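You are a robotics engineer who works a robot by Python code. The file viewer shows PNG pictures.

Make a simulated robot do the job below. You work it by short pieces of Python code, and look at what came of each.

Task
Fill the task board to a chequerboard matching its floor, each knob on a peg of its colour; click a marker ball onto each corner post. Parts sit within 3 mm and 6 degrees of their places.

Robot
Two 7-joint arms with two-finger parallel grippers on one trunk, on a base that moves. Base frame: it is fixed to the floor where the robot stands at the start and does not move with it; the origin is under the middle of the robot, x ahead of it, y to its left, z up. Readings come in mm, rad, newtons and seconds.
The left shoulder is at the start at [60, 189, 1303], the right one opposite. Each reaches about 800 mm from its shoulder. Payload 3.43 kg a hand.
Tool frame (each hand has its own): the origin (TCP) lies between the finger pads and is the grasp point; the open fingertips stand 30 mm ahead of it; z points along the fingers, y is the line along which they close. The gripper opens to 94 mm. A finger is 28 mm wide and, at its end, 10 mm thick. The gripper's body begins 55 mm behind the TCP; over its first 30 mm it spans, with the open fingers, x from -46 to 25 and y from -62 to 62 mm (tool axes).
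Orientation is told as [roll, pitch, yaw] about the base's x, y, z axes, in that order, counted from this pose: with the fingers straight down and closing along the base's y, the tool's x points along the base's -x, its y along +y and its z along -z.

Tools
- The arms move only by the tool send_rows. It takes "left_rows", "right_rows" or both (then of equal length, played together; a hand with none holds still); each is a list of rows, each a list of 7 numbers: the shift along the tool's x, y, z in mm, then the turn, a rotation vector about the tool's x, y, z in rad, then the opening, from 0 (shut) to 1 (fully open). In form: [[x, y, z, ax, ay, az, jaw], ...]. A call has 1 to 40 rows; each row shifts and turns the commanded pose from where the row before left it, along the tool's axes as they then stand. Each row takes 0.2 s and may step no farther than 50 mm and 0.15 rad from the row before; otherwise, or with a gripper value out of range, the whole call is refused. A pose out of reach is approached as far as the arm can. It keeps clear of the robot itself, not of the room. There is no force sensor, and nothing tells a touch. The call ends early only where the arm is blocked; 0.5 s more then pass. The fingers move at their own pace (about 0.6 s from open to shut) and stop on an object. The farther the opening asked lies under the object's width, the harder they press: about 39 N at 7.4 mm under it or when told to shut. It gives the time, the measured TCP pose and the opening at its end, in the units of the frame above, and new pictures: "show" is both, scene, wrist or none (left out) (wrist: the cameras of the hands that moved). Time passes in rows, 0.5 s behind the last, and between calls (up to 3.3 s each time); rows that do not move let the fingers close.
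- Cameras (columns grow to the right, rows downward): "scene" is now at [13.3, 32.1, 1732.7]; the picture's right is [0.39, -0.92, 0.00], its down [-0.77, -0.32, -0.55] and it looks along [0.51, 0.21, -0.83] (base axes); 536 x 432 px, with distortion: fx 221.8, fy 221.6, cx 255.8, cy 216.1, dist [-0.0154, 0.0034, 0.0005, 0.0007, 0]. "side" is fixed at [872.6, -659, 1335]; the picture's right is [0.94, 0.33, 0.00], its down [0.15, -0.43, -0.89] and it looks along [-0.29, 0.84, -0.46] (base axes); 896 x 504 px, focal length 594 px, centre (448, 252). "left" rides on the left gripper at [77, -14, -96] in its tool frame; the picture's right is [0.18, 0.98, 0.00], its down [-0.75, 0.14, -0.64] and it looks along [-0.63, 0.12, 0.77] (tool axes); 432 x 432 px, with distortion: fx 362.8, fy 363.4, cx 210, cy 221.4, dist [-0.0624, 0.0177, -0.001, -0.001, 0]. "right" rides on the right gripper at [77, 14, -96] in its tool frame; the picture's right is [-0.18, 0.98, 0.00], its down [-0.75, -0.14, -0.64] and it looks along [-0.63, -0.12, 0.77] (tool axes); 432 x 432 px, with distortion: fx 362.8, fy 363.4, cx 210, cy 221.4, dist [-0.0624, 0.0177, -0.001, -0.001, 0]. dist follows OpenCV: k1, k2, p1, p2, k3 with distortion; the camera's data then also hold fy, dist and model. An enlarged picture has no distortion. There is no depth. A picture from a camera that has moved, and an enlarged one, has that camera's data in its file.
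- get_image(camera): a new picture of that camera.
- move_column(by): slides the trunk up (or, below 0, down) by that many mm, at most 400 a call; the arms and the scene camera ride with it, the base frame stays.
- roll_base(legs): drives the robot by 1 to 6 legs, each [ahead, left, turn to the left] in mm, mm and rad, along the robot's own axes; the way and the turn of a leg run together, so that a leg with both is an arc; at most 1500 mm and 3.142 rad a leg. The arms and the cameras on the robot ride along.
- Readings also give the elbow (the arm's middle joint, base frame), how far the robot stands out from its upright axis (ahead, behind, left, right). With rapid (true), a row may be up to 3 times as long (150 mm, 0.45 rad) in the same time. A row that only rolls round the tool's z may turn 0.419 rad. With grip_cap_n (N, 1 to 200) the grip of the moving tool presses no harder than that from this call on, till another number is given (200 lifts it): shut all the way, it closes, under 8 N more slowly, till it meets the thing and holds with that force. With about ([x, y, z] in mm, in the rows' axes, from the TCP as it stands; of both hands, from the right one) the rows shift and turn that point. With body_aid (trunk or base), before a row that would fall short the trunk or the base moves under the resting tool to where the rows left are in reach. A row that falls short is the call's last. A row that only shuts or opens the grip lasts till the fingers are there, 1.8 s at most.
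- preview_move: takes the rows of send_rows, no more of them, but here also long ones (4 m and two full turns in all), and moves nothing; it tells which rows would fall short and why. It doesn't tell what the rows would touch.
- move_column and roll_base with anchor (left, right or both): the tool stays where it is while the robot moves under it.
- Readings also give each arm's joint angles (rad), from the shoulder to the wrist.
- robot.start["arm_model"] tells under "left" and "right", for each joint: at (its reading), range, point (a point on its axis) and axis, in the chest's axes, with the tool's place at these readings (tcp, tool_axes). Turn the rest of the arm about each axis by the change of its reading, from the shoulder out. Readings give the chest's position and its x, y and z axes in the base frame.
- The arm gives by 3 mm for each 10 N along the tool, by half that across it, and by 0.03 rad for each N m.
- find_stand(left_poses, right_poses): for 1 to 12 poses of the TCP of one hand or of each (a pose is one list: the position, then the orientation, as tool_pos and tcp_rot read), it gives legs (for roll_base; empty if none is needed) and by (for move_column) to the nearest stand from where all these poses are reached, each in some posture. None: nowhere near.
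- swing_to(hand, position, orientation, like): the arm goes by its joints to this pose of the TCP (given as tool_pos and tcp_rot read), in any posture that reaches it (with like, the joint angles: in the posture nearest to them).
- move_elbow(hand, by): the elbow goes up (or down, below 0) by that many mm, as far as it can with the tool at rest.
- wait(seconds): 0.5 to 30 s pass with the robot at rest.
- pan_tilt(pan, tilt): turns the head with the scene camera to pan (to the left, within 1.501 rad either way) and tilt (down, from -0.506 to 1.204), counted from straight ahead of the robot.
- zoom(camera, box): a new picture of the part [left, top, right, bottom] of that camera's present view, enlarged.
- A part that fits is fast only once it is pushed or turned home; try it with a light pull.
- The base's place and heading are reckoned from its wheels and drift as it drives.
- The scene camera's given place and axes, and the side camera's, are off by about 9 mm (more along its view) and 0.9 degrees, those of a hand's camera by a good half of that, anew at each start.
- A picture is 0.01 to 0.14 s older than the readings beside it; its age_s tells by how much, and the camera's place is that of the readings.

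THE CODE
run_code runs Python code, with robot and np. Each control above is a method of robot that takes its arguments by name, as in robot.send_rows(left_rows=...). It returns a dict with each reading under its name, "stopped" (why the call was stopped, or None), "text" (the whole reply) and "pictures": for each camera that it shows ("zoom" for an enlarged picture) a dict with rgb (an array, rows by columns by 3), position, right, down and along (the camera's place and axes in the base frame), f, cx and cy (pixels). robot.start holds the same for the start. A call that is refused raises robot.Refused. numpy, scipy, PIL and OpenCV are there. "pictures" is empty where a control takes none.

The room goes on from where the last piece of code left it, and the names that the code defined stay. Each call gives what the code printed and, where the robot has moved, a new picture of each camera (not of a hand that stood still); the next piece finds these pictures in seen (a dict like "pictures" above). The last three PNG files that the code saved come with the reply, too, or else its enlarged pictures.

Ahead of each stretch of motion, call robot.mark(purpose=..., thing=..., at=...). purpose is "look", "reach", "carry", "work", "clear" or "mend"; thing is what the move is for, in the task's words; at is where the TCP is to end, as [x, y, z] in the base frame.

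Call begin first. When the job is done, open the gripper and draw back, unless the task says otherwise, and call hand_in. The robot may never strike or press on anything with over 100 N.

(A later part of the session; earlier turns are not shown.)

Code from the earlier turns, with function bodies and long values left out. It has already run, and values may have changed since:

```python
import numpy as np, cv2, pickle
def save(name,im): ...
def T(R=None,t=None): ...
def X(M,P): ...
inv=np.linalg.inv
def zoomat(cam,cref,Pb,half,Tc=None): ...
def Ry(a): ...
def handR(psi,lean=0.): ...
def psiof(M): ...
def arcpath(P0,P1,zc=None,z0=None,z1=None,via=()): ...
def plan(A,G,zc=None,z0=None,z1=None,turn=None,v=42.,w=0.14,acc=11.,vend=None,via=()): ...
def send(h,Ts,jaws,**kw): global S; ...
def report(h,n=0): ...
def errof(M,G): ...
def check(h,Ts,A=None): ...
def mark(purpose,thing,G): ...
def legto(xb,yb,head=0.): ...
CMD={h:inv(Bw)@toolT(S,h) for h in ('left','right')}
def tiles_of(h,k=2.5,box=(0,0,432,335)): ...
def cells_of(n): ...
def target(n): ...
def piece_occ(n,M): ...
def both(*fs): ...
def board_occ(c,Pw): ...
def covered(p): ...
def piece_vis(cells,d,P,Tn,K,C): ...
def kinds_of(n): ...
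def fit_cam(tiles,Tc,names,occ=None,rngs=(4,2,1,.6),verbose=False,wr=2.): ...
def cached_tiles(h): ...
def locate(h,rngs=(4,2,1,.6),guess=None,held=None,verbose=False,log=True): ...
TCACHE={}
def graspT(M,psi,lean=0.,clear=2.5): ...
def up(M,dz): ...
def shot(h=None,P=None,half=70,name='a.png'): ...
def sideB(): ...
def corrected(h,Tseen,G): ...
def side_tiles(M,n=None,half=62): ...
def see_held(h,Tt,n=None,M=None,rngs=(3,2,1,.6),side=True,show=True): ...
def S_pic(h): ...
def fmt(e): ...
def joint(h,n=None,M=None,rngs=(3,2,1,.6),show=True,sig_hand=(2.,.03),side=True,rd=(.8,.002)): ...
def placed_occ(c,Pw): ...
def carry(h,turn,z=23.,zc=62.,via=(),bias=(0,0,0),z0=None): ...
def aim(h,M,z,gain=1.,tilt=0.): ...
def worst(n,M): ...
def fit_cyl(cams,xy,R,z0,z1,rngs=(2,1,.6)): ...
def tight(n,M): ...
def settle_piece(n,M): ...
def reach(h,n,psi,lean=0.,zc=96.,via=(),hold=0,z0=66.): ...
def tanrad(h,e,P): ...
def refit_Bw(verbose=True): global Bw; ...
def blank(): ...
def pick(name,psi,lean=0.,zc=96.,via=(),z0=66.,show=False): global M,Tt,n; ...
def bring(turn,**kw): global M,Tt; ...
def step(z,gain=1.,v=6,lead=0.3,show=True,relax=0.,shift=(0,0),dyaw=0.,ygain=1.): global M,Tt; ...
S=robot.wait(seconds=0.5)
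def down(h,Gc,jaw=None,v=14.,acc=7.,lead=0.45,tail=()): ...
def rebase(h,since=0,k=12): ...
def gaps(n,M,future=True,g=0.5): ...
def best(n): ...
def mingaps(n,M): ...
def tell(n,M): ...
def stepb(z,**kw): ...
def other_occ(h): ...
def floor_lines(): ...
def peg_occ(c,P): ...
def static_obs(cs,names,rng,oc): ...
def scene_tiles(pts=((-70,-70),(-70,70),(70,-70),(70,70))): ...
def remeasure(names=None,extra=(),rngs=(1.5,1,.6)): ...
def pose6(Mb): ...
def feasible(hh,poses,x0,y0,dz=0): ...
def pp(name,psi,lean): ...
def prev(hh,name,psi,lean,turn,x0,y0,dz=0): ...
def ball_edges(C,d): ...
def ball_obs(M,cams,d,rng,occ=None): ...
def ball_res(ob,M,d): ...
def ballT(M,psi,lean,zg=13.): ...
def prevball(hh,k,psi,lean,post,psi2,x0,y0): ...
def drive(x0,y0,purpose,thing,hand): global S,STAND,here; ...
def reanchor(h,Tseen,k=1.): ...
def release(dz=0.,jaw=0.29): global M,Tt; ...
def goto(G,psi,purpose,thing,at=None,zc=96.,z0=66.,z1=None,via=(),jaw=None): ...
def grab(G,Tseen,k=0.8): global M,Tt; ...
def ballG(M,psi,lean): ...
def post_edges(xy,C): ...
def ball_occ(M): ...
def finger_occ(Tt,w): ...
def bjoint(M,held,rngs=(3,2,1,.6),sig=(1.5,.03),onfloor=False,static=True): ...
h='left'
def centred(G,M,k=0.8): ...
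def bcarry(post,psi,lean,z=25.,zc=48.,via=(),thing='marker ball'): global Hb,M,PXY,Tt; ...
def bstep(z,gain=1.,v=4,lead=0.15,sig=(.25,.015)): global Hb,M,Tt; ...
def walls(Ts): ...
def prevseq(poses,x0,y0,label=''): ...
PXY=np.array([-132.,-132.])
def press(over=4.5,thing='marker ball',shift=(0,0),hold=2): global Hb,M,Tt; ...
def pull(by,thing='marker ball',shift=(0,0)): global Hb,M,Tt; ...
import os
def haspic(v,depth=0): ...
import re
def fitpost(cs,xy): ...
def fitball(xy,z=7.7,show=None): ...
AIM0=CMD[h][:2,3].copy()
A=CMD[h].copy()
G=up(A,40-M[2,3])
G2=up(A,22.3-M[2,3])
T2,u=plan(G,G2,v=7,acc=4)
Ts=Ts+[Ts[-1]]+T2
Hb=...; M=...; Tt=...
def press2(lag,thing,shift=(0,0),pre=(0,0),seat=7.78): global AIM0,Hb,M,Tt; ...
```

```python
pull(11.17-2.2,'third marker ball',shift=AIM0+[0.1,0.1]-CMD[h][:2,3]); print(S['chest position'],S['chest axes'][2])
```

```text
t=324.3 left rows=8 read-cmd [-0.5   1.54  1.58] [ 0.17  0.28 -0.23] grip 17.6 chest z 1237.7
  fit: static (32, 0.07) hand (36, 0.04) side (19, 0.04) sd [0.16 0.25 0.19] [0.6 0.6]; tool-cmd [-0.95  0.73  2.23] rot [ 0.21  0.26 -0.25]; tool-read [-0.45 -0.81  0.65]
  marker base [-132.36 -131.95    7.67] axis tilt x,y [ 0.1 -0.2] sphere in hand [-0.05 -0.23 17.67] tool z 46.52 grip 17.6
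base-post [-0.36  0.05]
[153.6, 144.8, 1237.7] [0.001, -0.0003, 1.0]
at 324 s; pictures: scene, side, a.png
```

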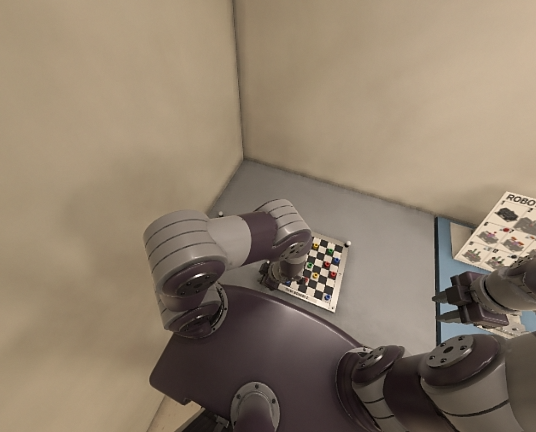

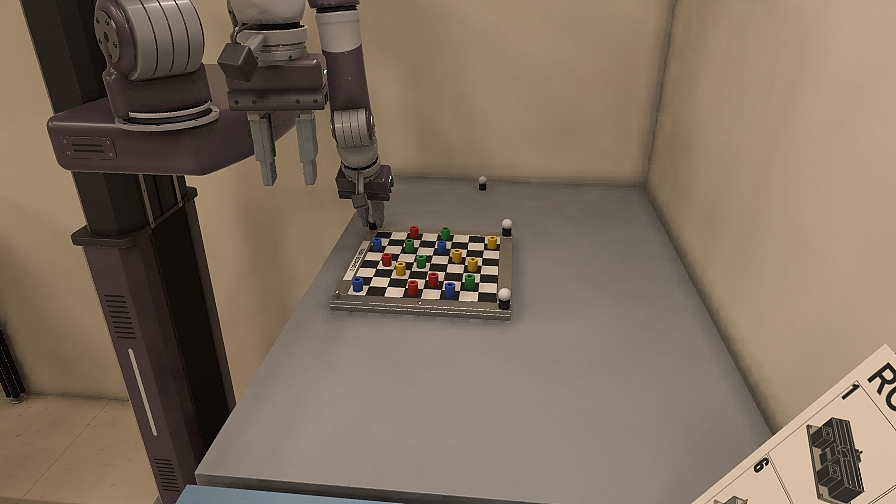

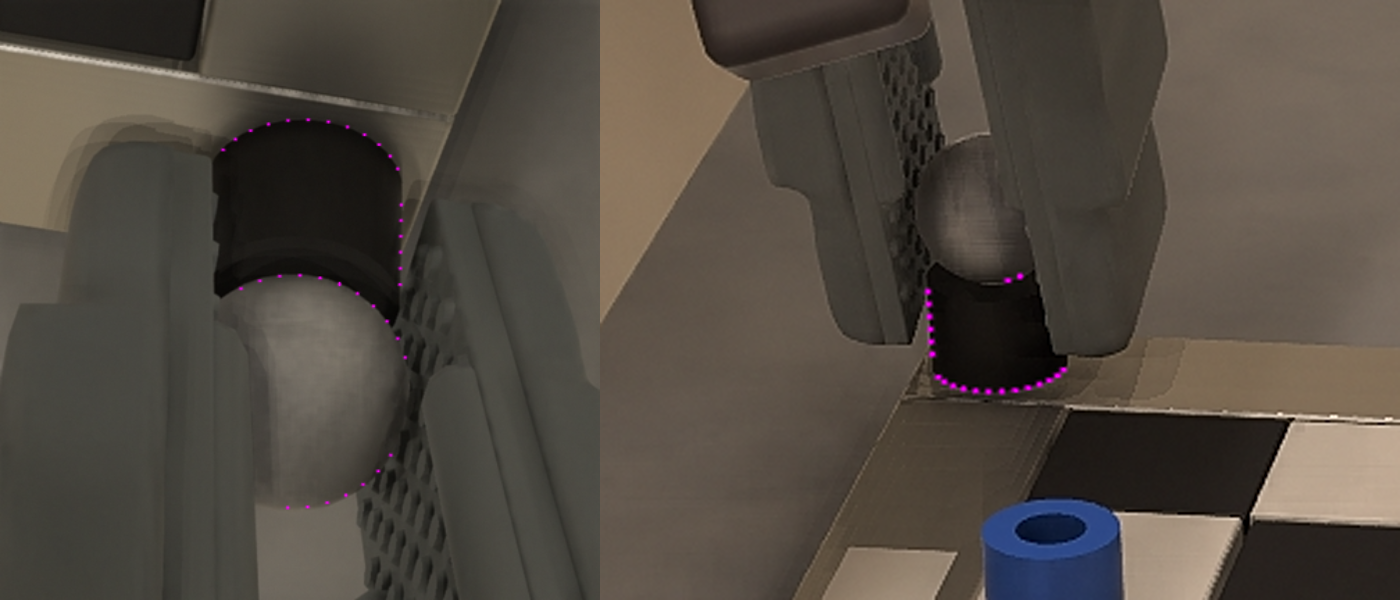

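```python
pull(2.23-0.25,'third marker ball'); print(S['chest position'],S['chest axes'][2])
```

```text
t=325.5 left rows=4 read-cmd [-0.59  1.15  2.1 ] [-0.   -0.06 -0.28] grip 17.6 chest z 1237.8
  fit: static (36, 0.11) hand (35, 0.07) side (19, 0.15) sd [0.17 0.27 0.2 ] [0.6 0.6]; tool-cmd [-1.19  1.27  1.81] rot [ 0.1  -0.11 -0.24]; tool-read [-0.6   0.12 -0.29]
  marker base [-132.56 -131.59    8.92] axis tilt x,y [-0.4  0.1] sphere in hand [-0.2  -0.16 18.01] tool z 48.08 grip 17.6
base-post [-0.56  0.41]
[153.5, 144.4, 1237.8] [0.0009, -0.0006, 1.0]
at 325 s; pictures: scene, side, a.png
```

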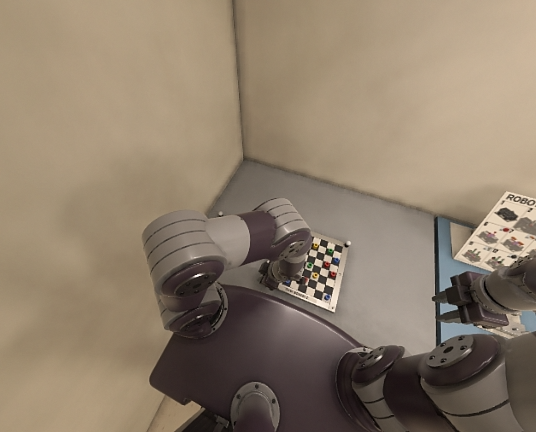

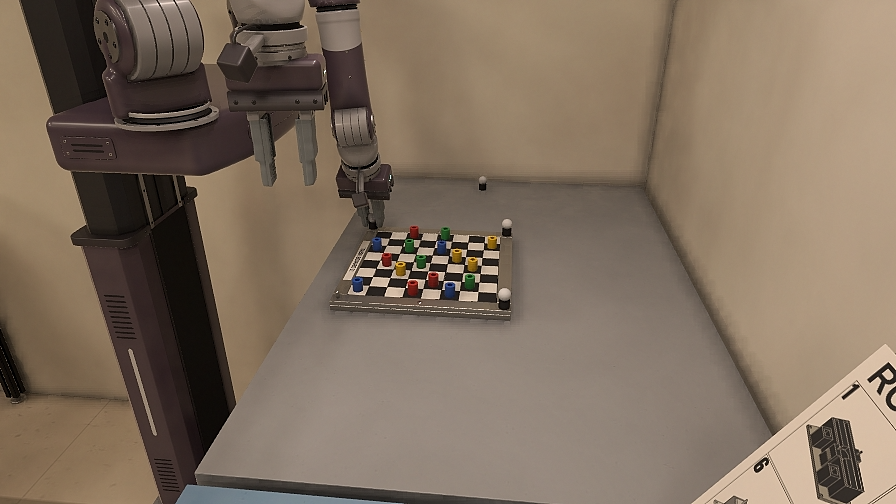

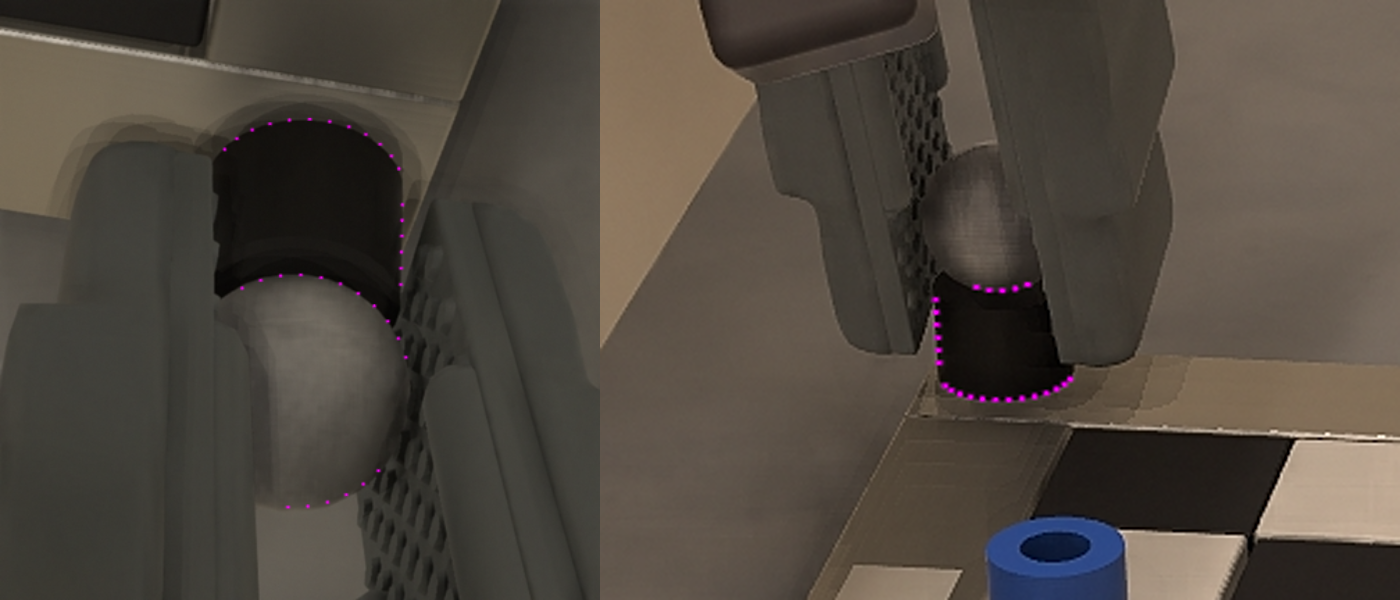

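```python
r=robot.get_image(camera='left'); print(r['text'][:600])
print(re.search(r'def cached_tiles.*?(?=\ndef )',''.join(open(f).read() for f in sorted(os.listdir('.')) if f.startswith('lib')),re.S).group(0))
TCACHE.clear()
Tt,M=bjoint(None,Hb,sig=(.4,.015)); print('base-post',np.round(M[:2,3]-PXY,2))
c=zoomat('side',sideB(),np.array([-132,-132,12.]),10)
im=c['rgb'][192:312,388:508].astype(float); im=np.clip((im/255)**0.6*300,0,255).astype(np.uint8)
save('b.png',cv2.resize(im,(840,840),interpolation=cv2.INTER_CUBIC))
```

```text
taken
(h)
  fit: static (36, 0.1) hand (35, 0.06) side (19, 0.13) sd [0.17 0.27 0.2 ] [0.6 0.6]; tool-cmd [-1.13  1.25  1.92] rot [ 0.09 -0.1  -0.24]; tool-read [-0.54  0.1  -0.18]
  marker base [-132.71 -131.67    8.79] axis tilt x,y [-0.5  0.1] sphere in hand [-0.35 -0.12 18.33] tool z 48.19 grip 17.6
base-post [-0.71  0.33]
at 325 s; pictures: a.png, b.png
```

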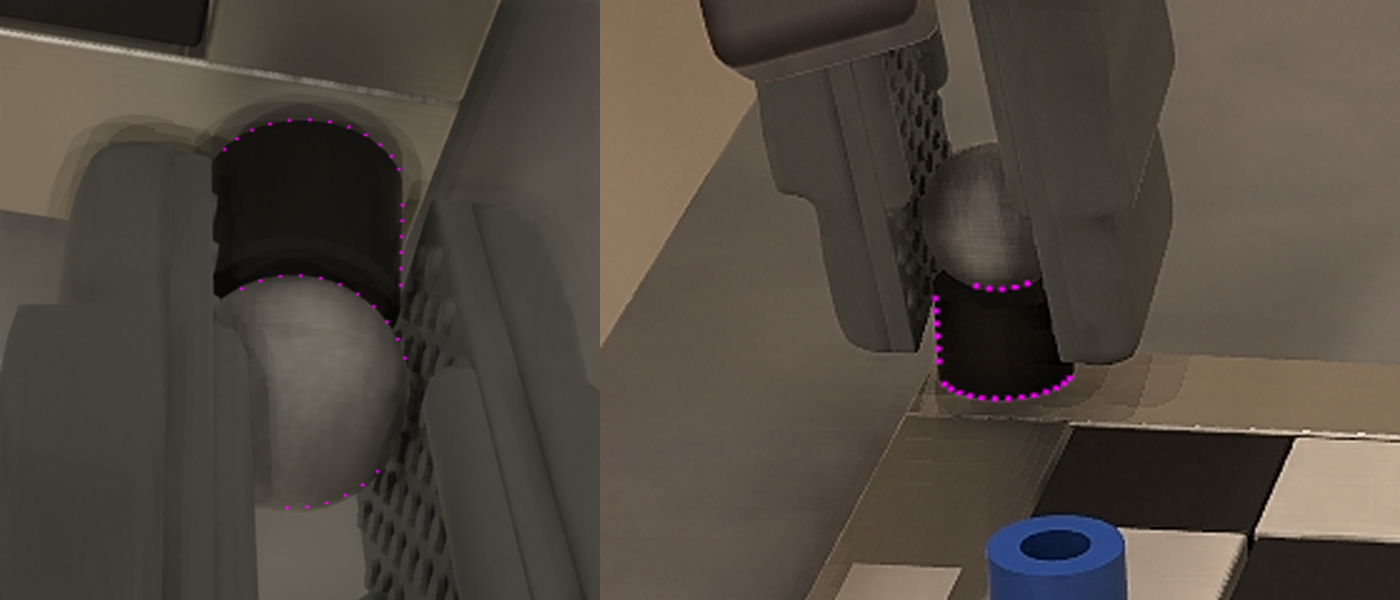

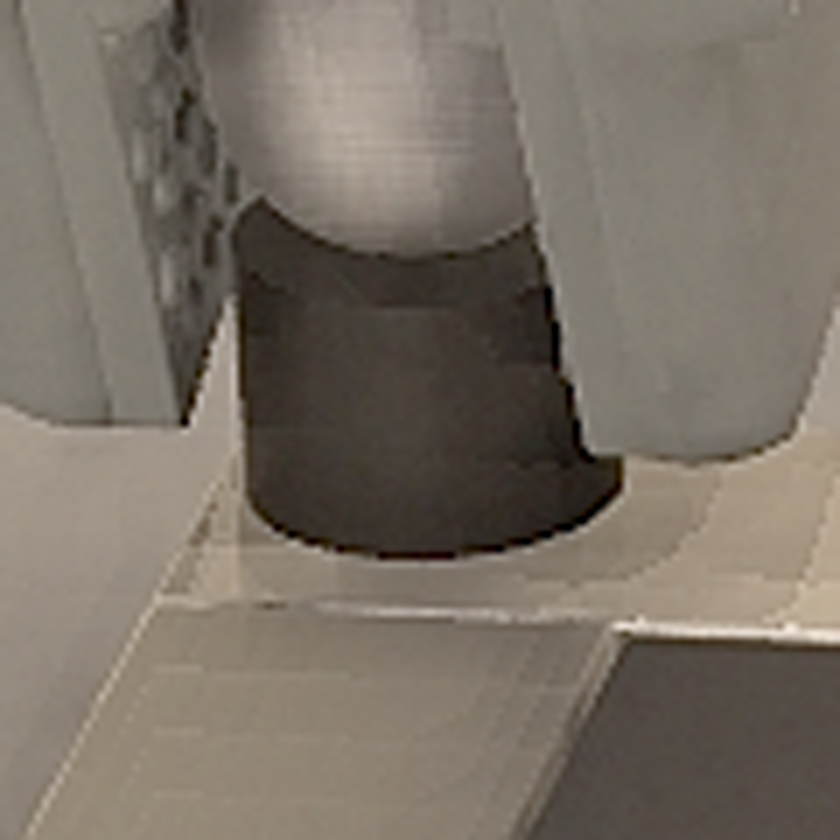

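```python
Hb=inv(Tt)@M; Hb[:3,3]+=X(Hb,[0,0,0])*0+np.array([0.3,-0.1,-0.68])   # back to the in-hand place as measured when clear of the post
A=CMD[h].copy(); z0=(A@Hb)[2,3]; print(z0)
def rowsz(A,zs,shifts=None):
    z0=(A@Hb)[2,3]; shifts=np.zeros((len(zs),2)) if shifts is None else shifts
    return [T(A[:3,:3],A[:3,3]+np.r_[s,z-z0]) for z,s in zip(zs,shifts)]
zs=[10,14.5,19.5,22.5,22.5,21.3,18.5,15,12,9.3,6.6,4.4,2.4,0.8,0.8,2.2,3.6,4.6,5.1,5.3]
sh_=[np.array([-0.6,0.5])*np.clip((6.6-z)/5.8,0,1) for z in zs]
Ts=rowsz(A,zs,sh_); mark('work','third marker ball (lift clear and press home again)',up(Ts[-1],2.4))
send(h,Ts,0.)
Tt,M=bjoint(None,Hb,sig=(.3,.015)); Hb=inv(Tt)@M; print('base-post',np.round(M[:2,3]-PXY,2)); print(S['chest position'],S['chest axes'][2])
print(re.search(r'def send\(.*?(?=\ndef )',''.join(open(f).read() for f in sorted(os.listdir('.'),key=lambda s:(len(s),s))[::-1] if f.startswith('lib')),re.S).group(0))
```

```text
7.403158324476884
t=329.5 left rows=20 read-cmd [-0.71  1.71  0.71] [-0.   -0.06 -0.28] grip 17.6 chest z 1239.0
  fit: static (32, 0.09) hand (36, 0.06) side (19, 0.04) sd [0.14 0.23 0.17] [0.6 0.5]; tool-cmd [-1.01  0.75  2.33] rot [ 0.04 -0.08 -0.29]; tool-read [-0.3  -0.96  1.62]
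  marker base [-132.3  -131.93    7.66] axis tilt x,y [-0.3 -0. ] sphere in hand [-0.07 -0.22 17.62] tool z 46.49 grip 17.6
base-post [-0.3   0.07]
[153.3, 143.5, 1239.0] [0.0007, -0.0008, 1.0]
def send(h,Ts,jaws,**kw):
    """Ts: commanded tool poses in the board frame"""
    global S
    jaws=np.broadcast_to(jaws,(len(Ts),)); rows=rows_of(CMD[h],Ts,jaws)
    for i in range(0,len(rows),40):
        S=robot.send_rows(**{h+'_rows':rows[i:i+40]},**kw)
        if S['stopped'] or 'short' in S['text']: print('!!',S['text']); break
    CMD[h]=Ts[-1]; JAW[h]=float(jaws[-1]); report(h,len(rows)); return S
at 330 s; pictures: scene, side, a.png
```

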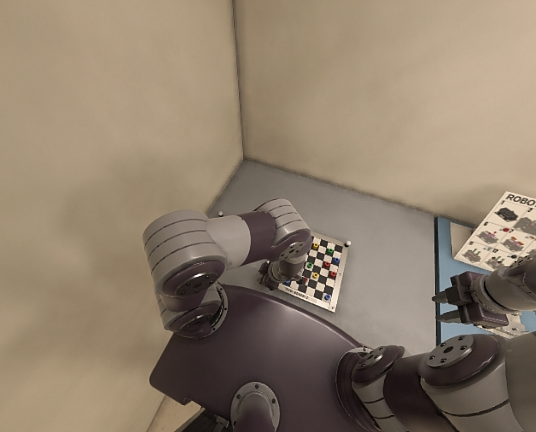

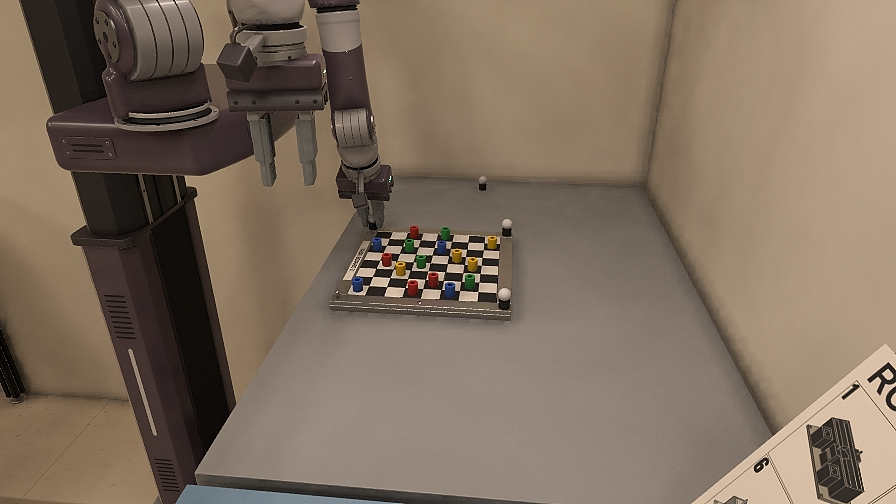

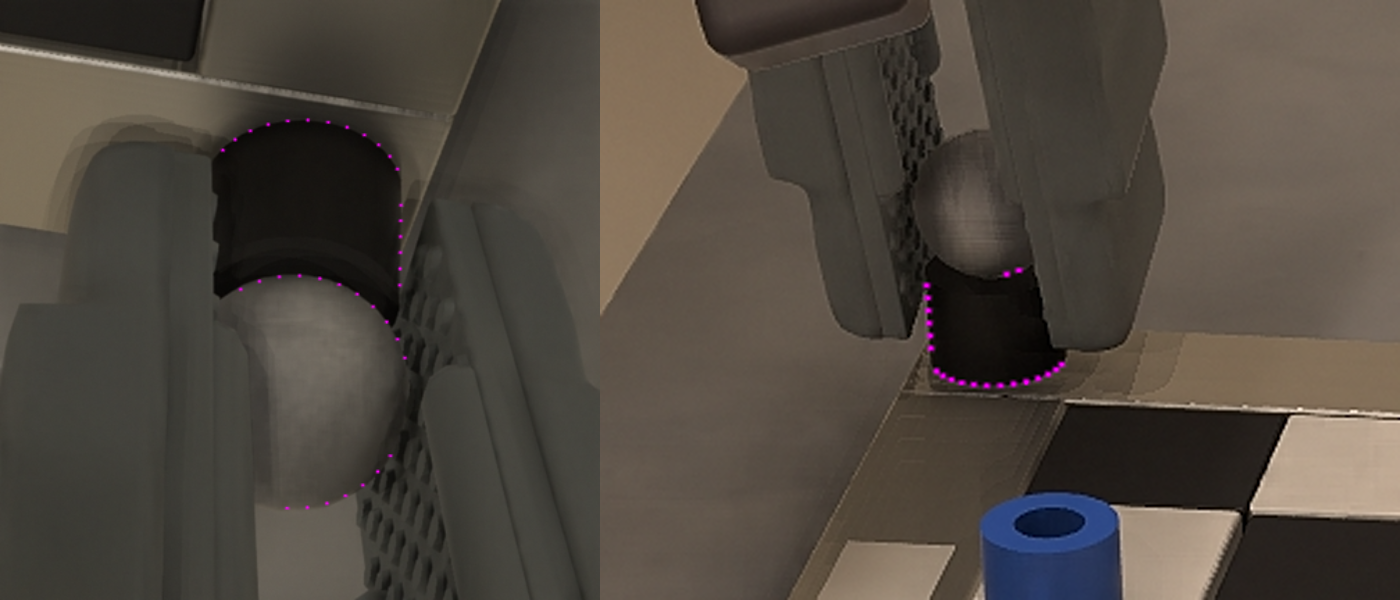

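```python
A=CMD[h].copy(); Mseat=M.copy()
mark('work','third marker ball (light pull to check)',up(A,6))
Ts=[A,A,up(A,0.8),up(A,2),up(A,3.4),up(A,4.8),up(A,5.6)]
send(h,Ts,0.,grip_cap_n=2)
Tt,M=bjoint(Mseat,None,rngs=(3,2,1,.6),sig=(3,.015)); print('base-post',np.round(M[:2,3]-PXY,2))
```

```text
t=331.3 left rows=7 read-cmd [-0.11  3.01  1.61] [-0.22 -0.11 -0.14] grip 19.2 chest z 1239.1
  fit: static (40, 0.07) hand (39, 0.09) side (21, 0.04) sd [0.25 0.39 0.27] [0.6 0.6]; tool-cmd [-0.58  1.16  2.27] rot [-0.21 -0.12 -0.18]; tool-read [-0.48 -1.85  0.67]
  marker base [-132.34 -131.74   12.05] axis tilt x,y [-0.2 -0.3] sphere in hand [-0.05  0.05 18.84] tool z 52.03 grip 19.2
base-post [-0.34  0.26]
at 331 s; pictures: scene, left, side, a.png
```

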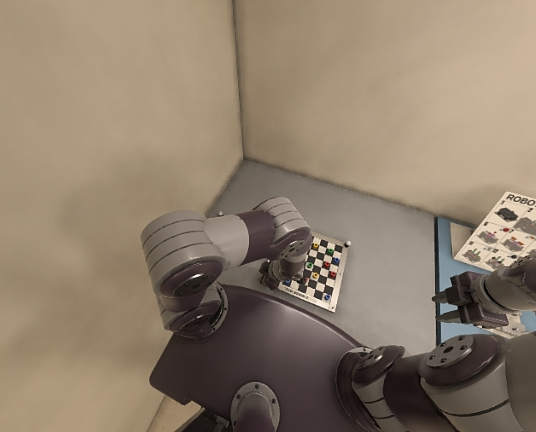

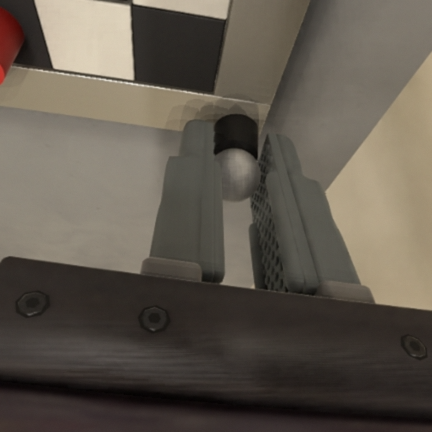

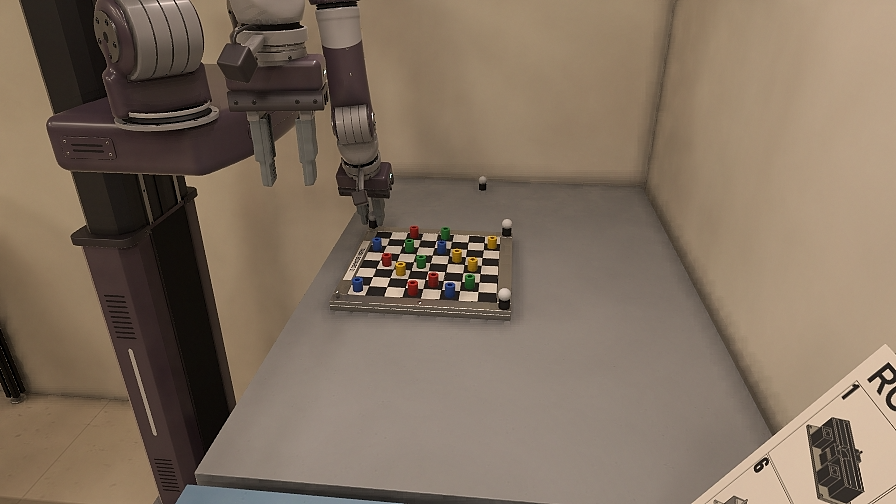

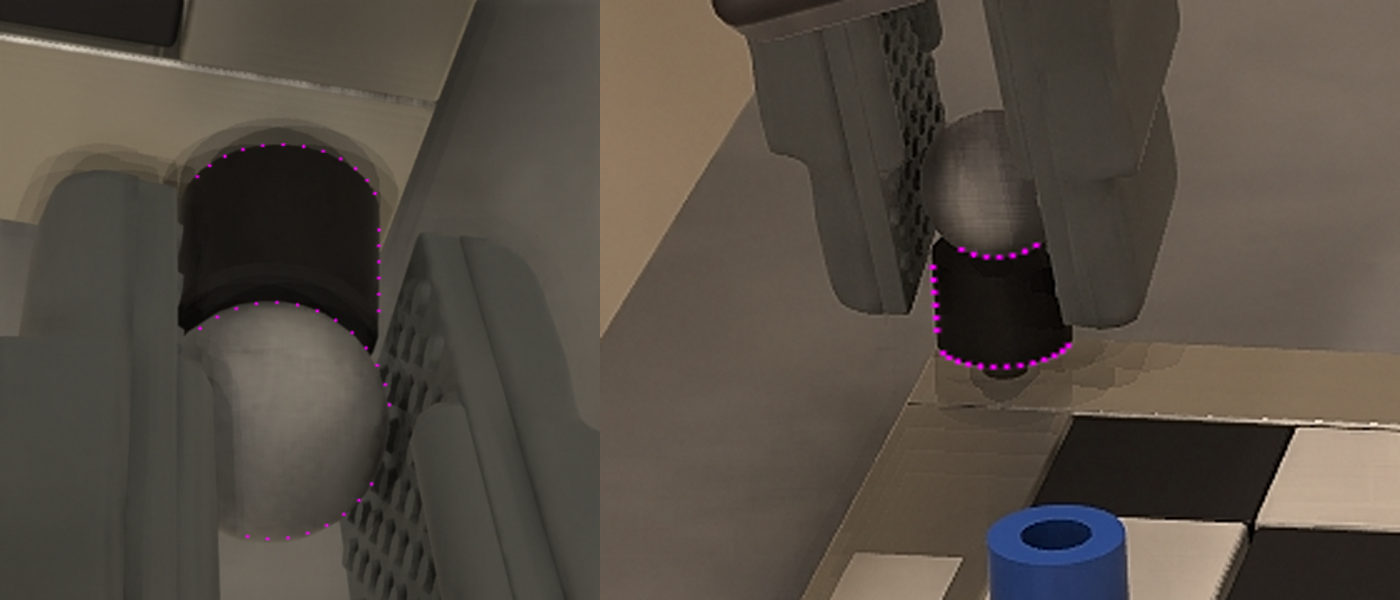

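```python
Hb=inv(Tt)@M
A=CMD[h].copy(); G=up(A,23.3-M[2,3]); mark('work','third marker ball (lift clear to press again)',G)
Ts,u=plan(A,G,v=5,acc=3); send(h,[A]+Ts,0.,grip_cap_n=200)
Tt,M=bjoint(None,Hb,sig=(1.,.02)); Hb=inv(Tt)@M; print('base-post',np.round(M[:2,3]-PXY,2))
```

```text
t=332.5 left rows=5 read-cmd [ 0.69 -0.66  2.06] [ 0.26 -0.18 -0.28] grip 17.6 chest z 1239.0
  fit: static (28, 0.07) hand (35, 0.06) side (22, 0.05) sd [0.24 0.41 0.27] [0.7 0.6]; tool-cmd [ 0.55 -0.89  2.67] rot [ 0.27 -0.19 -0.3 ]; tool-read [-0.14 -0.23  0.61]
  marker base [-130.73 -133.23   24.21] axis tilt x,y [ 0.1 -0.8] sphere in hand [ 0.28 -0.18 18.15] tool z 63.68 grip 17.6
base-post [ 1.27 -1.23]
at 333 s; pictures: scene, left, side, a.png
```

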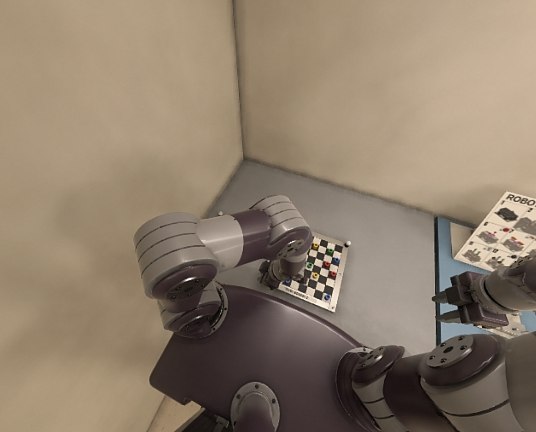

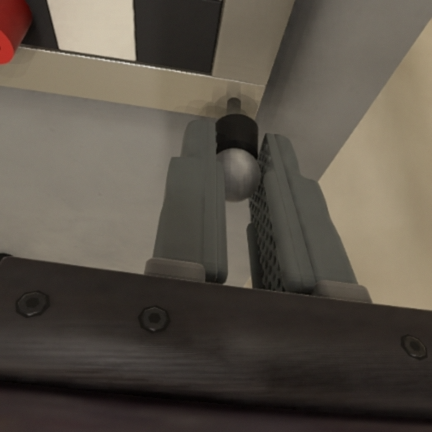

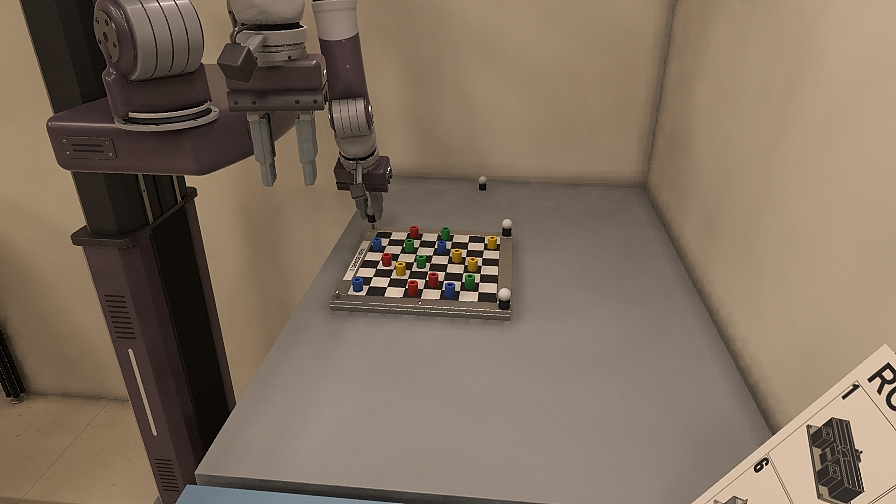

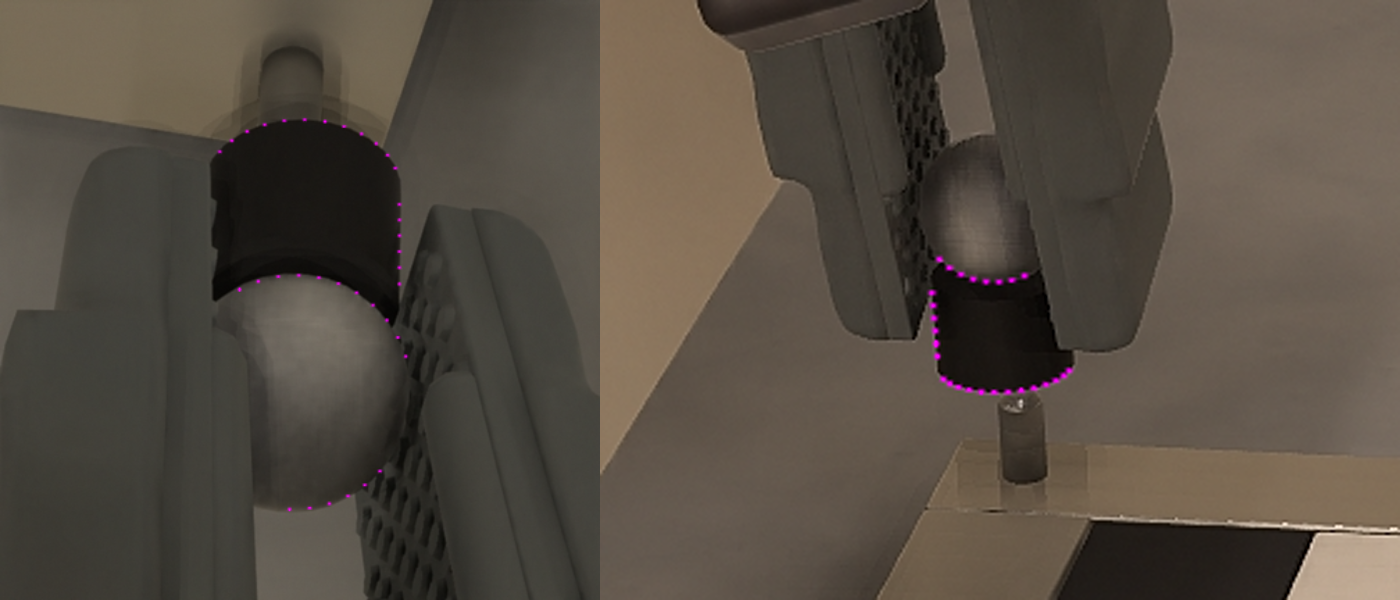

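```python
A=CMD[h].copy(); G=up(A,21.3-M[2,3]); G[:2,3]+=[-0.7,0.2]
Ts,u=plan(A,G,v=2,acc=2); send(h,Ts,0.)
Tt,M=bjoint(None,Hb,sig=(.4,.015)); Hb=inv(Tt)@M; print('base-post',np.round(M[:2,3]-PXY,2),S['left_joint angles'])
```

```text
t=333.6 left rows=3 read-cmd [0.   0.69 1.17] [ 0.15 -0.18 -0.23] grip 17.6 chest z 1239.0
  fit: static (28, 0.05) hand (35, 0.05) side (22, 0.04) sd [0.17 0.3  0.2 ] [0.6 0.6]; tool-cmd [-0.5   0.07  2.2 ] rot [ 0.17 -0.18 -0.24]; tool-read [-0.5  -0.61  1.03]
  marker base [-132.41 -132.16   20.93] axis tilt x,y [ 0.3 -0.7] sphere in hand [ 0.36 -0.19 18.01] tool z 60.30 grip 17.6
base-post [-0.41 -0.16] [-0.696, 0.195, 1.475, 1.332, -0.705, 0.478, 2.909]
at 334 s; pictures: scene, left, side, a.png
```

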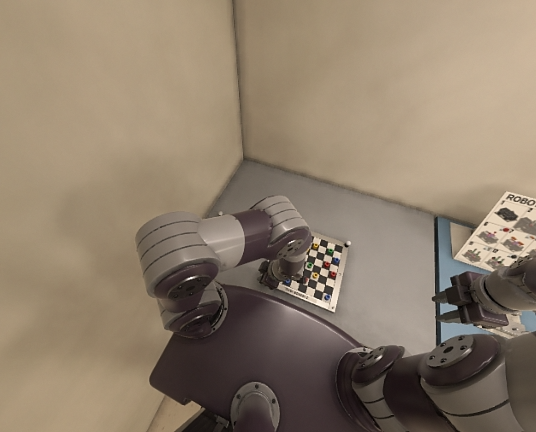

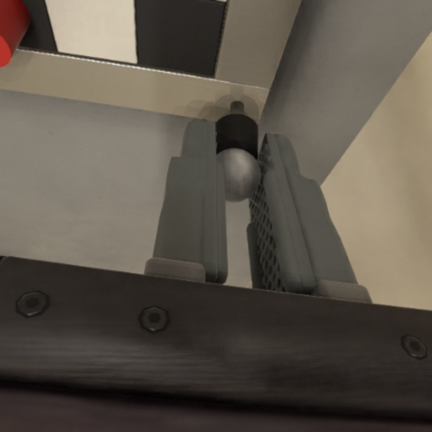

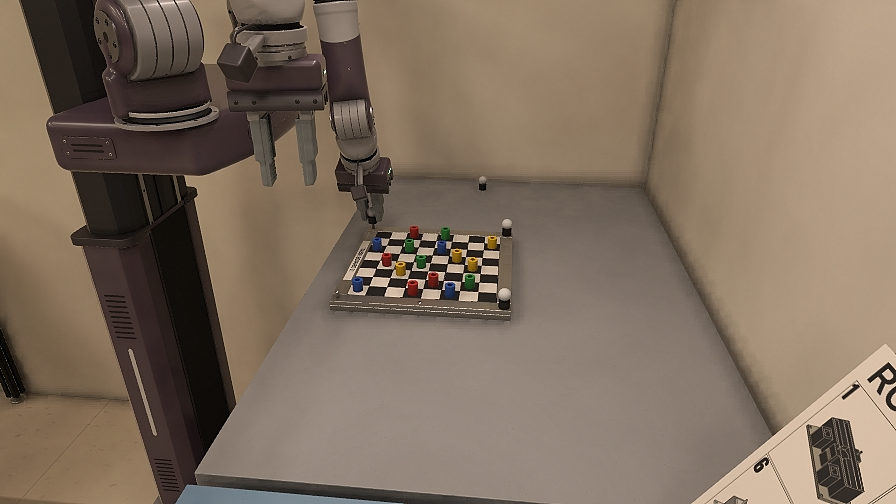

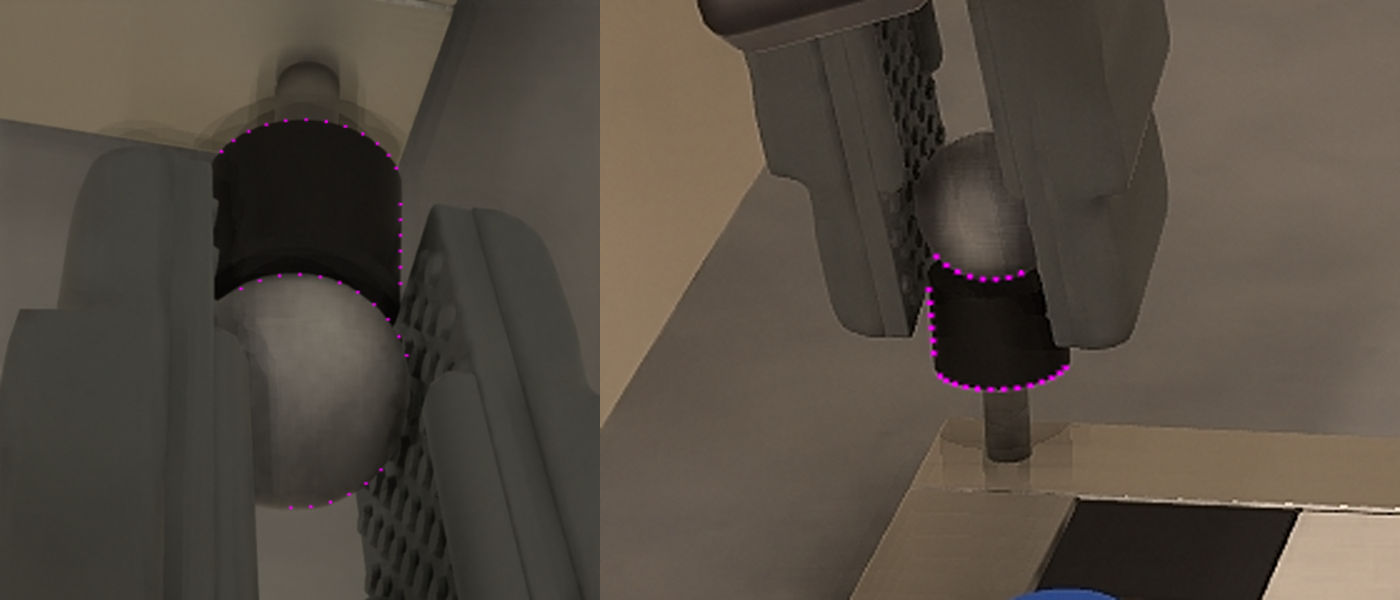

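```python
A=CMD[h].copy(); z0=(A@Hb)[2,3]; print(z0)
zs=[17.3,14.5,11.3,8.3,5.7,3.4,1.4,-0.4,-0.4,1.2,2.6,3.6,4.1]
sh_=[np.array([-0.6,0.5])*np.clip((5.7-z)/6.1,0,1) for z in zs]
Ts=rowsz(A,zs,sh_); mark('work','third marker ball (press home)',up(Ts[-1],3.6))
send(h,Ts,0.)
Tt,M=bjoint(None,Hb,sig=(.3,.015)); Hb=inv(Tt)@M; print('base-post',np.round(M[:2,3]-PXY,2)); Mseat=M.copy()
if M[2,3]<8.2:
    A=CMD[h].copy(); send(h,[A,A,A],0.,grip_cap_n=1)
    Tt,M=bjoint(Mseat,None,rngs=(3,2,1,.6),sig=(1,.015)); print('base-post',np.round(M[:2,3]-PXY,2))
```

```text
18.745679338978867
t=336.2 left rows=13 read-cmd [0.34 1.34 2.72] [ 0.16  0.11 -0.29] grip 17.6 chest z 1238.9
  fit: static (32, 0.07) hand (35, 0.06) side (19, 0.04) sd [0.14 0.22 0.17] [0.6 0.5]; tool-cmd [-0.1   0.28  3.69] rot [ 0.2   0.08 -0.3 ]; tool-read [-0.43 -1.06  0.97]
  marker base [-132.29 -131.88    7.73] axis tilt x,y [ 0.4 -0.5] sphere in hand [ 0.38 -0.17 18.08] tool z 47.14 grip 17.6
base-post [-0.29  0.12]
t=337.2 left rows=3 read-cmd [0.38 1.53 2.32] [-0.06 -0.05 -0.2 ] grip 19.3 chest z 1239.0
  fit: static (32, 0.06) hand (40, 0.04) side (12, 0.07) sd [0.23 0.36 0.31] [0.6 0.5]; tool-cmd [-0.07  0.41  3.25] rot [-0.04 -0.07 -0.23]; tool-read [-0.45 -1.12  0.94]
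  marker base [-132.18 -131.86    7.79] axis tilt x,y [ 0.4 -0.3] sphere in hand [ 0.24 -0.22 17.58] tool z 46.71 grip 19.3
base-post [-0.18  0.14]
at 337 s; pictures: scene, left, side, a.png
```

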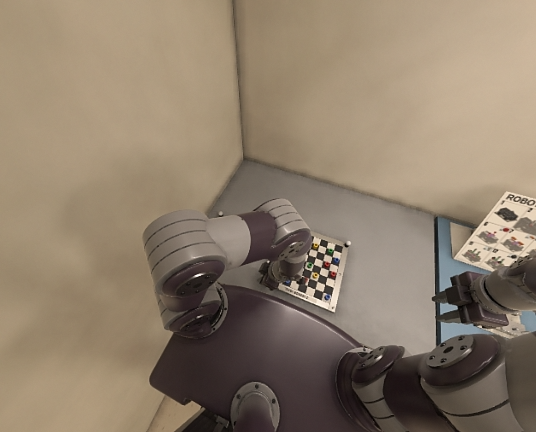

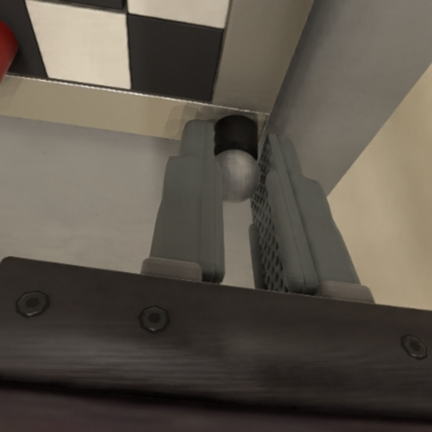

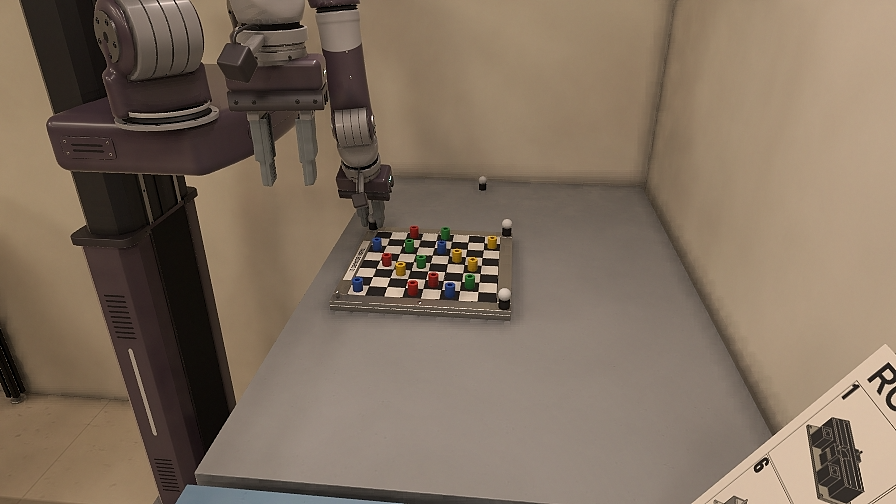

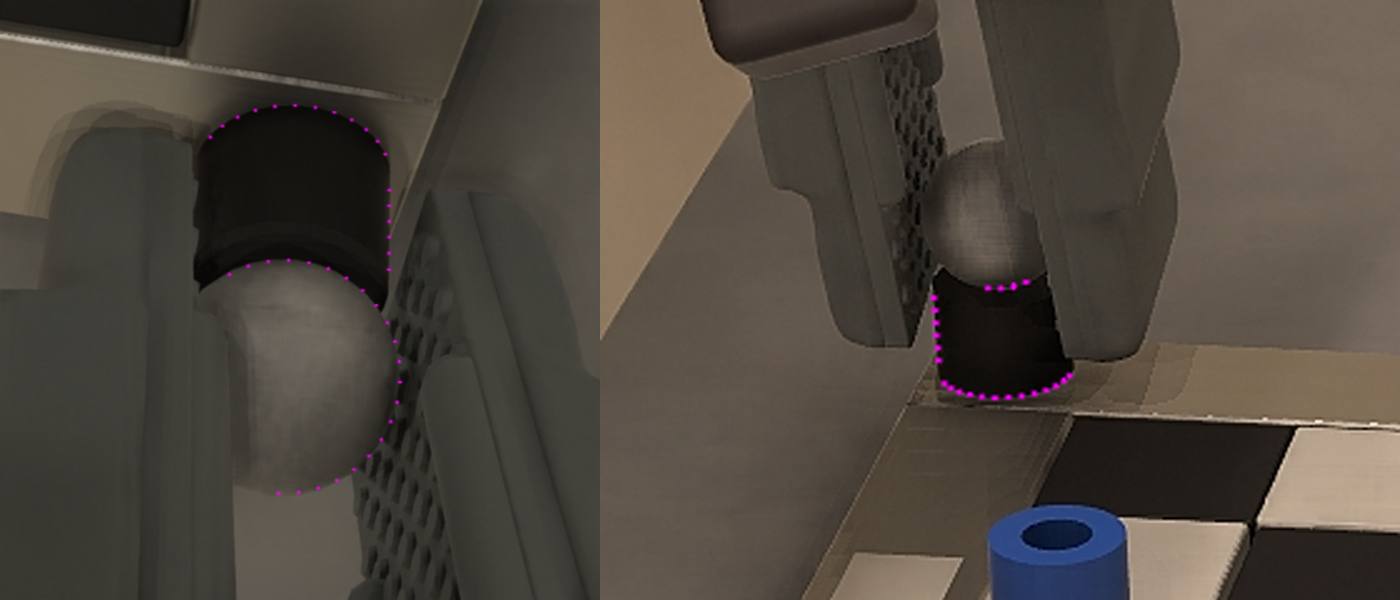

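```python
A=CMD[h].copy(); Mseat=M.copy()
mark('work','third marker ball (light pull to check)',up(A,4.5))
send(h,[up(A,z) for z in(0.7,1.6,2.6,3.6,4.5)],0.)
Tt,M=bjoint(Mseat,None,rngs=(3,2,1,.6),sig=(3,.015)); print('base-post',np.round(M[:2,3]-PXY,2))
```

```text
t=338.7 left rows=5 read-cmd [-0.58  1.34  0.42] [ 0.1  -0.06 -0.04] grip 19.3 chest z 1242.1
  fit: static (35, 0.1) hand (42, 0.05) side (22, 0.03) sd [0.23 0.37 0.25] [0.6 0.5]; tool-cmd [-1.38  0.54  1.95] rot [ 0.15 -0.08 -0.06]; tool-read [-0.79 -0.8   1.53]
  marker base [-132.43 -131.69   10.1 ] axis tilt x,y [-0.2 -0. ] sphere in hand [ 1.33 -0.36 18.1 ] tool z 49.90 grip 19.3
base-post [-0.43  0.31]
at 339 s; pictures: scene, left, side, a.png
```

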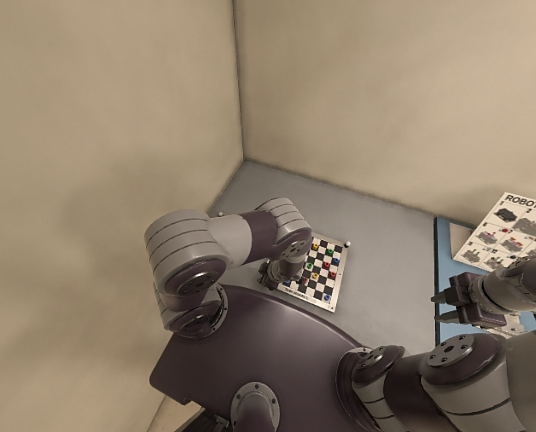

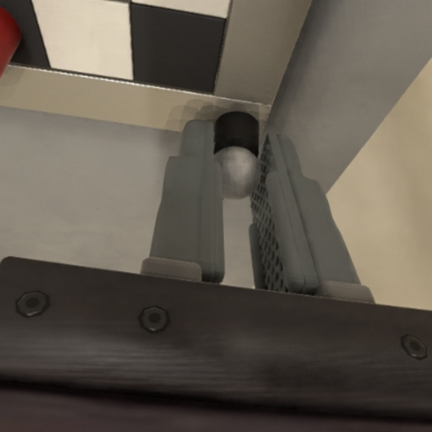

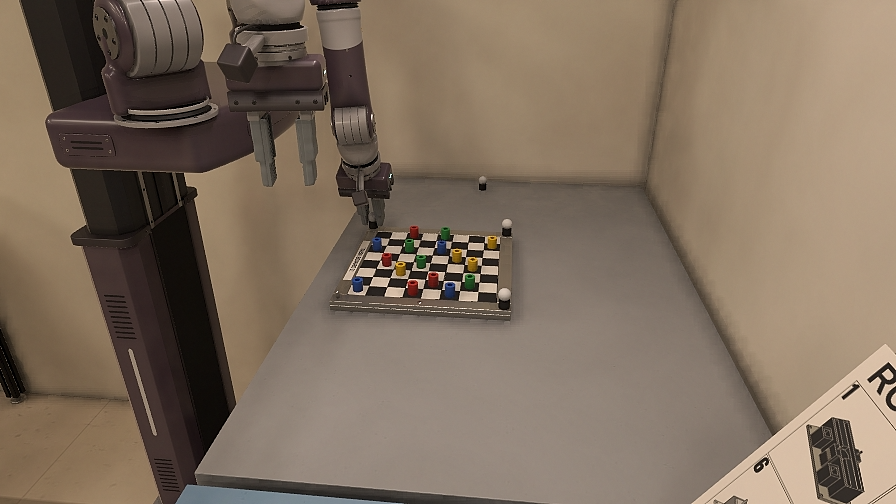

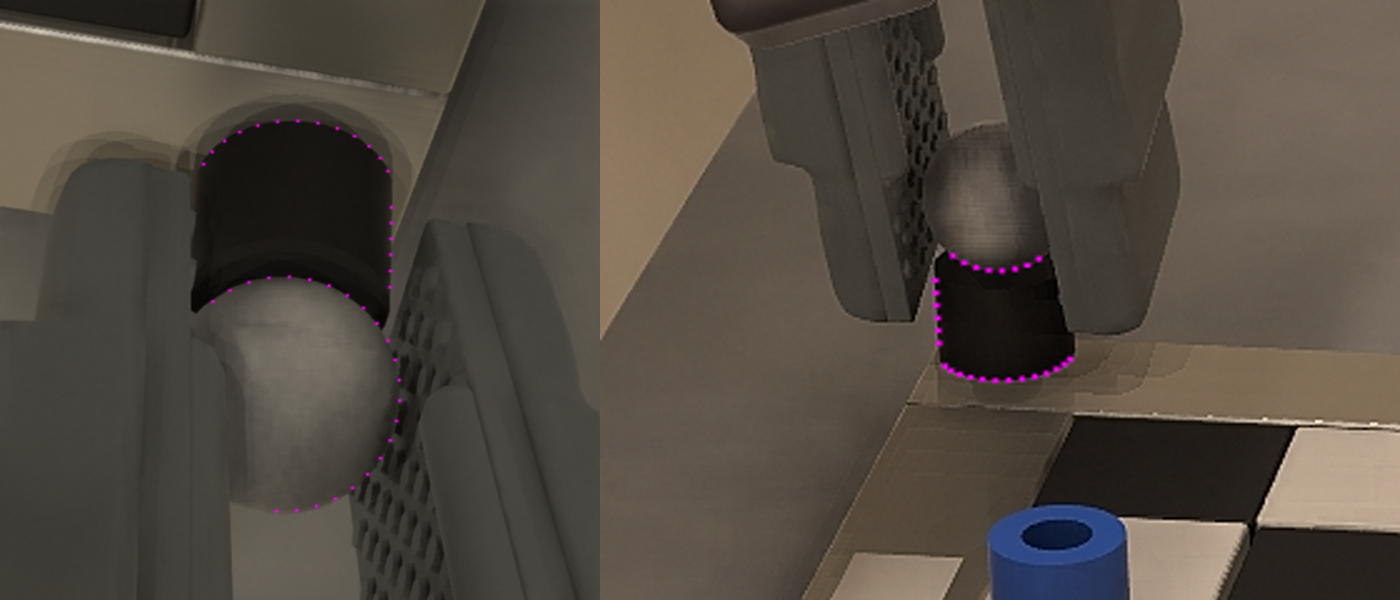

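```python
Hb=inv(Tt)@M
A=CMD[h].copy(); z0=(A@Hb)[2,3]; print(z0, np.round((A@Hb)[:2,3]-PXY,2))
zs=[z0,z0+2,z0+6,z0+10.5,21.5,22.3,21.0,19.3]
sh_=[np.array([-0.6,0.])*np.clip((z-z0)/12,0,1) for z in zs[:6]]+[np.array([-0.6,0.])]*2
Ts=rowsz(A,zs,sh_); mark('work','third marker ball (lift clear to press again)',Ts[-1])
send(h,Ts,0.,grip_cap_n=200)
Tt,M=bjoint(None,Hb,sig=(.8,.02)); Hb=inv(Tt)@M; print('base-post',np.round(M[:2,3]-PXY,2))
```

```text
8.160436081364558 [ 0.89 -0.34]
t=340.6 left rows=8 read-cmd [0.01 1.76 1.08] [ 0.    0.12 -0.11] grip 17.7 chest z 1242.1
  fit: static (27, 0.09) hand (37, 0.03) side (21, 0.03) sd [0.22 0.4  0.26] [0.7 0.6]; tool-cmd [-0.4   0.85  1.47] rot [ 0.04  0.11 -0.1 ]; tool-read [-0.41 -0.91  0.39]
  marker base [-132.01 -131.42   20.92] axis tilt x,y [-0.2 -0. ] sphere in hand [ 1.35 -0.36 17.93] tool z 60.56 grip 17.7
base-post [-0.01  0.58]
at 341 s; pictures: scene, left, side, a.png
```

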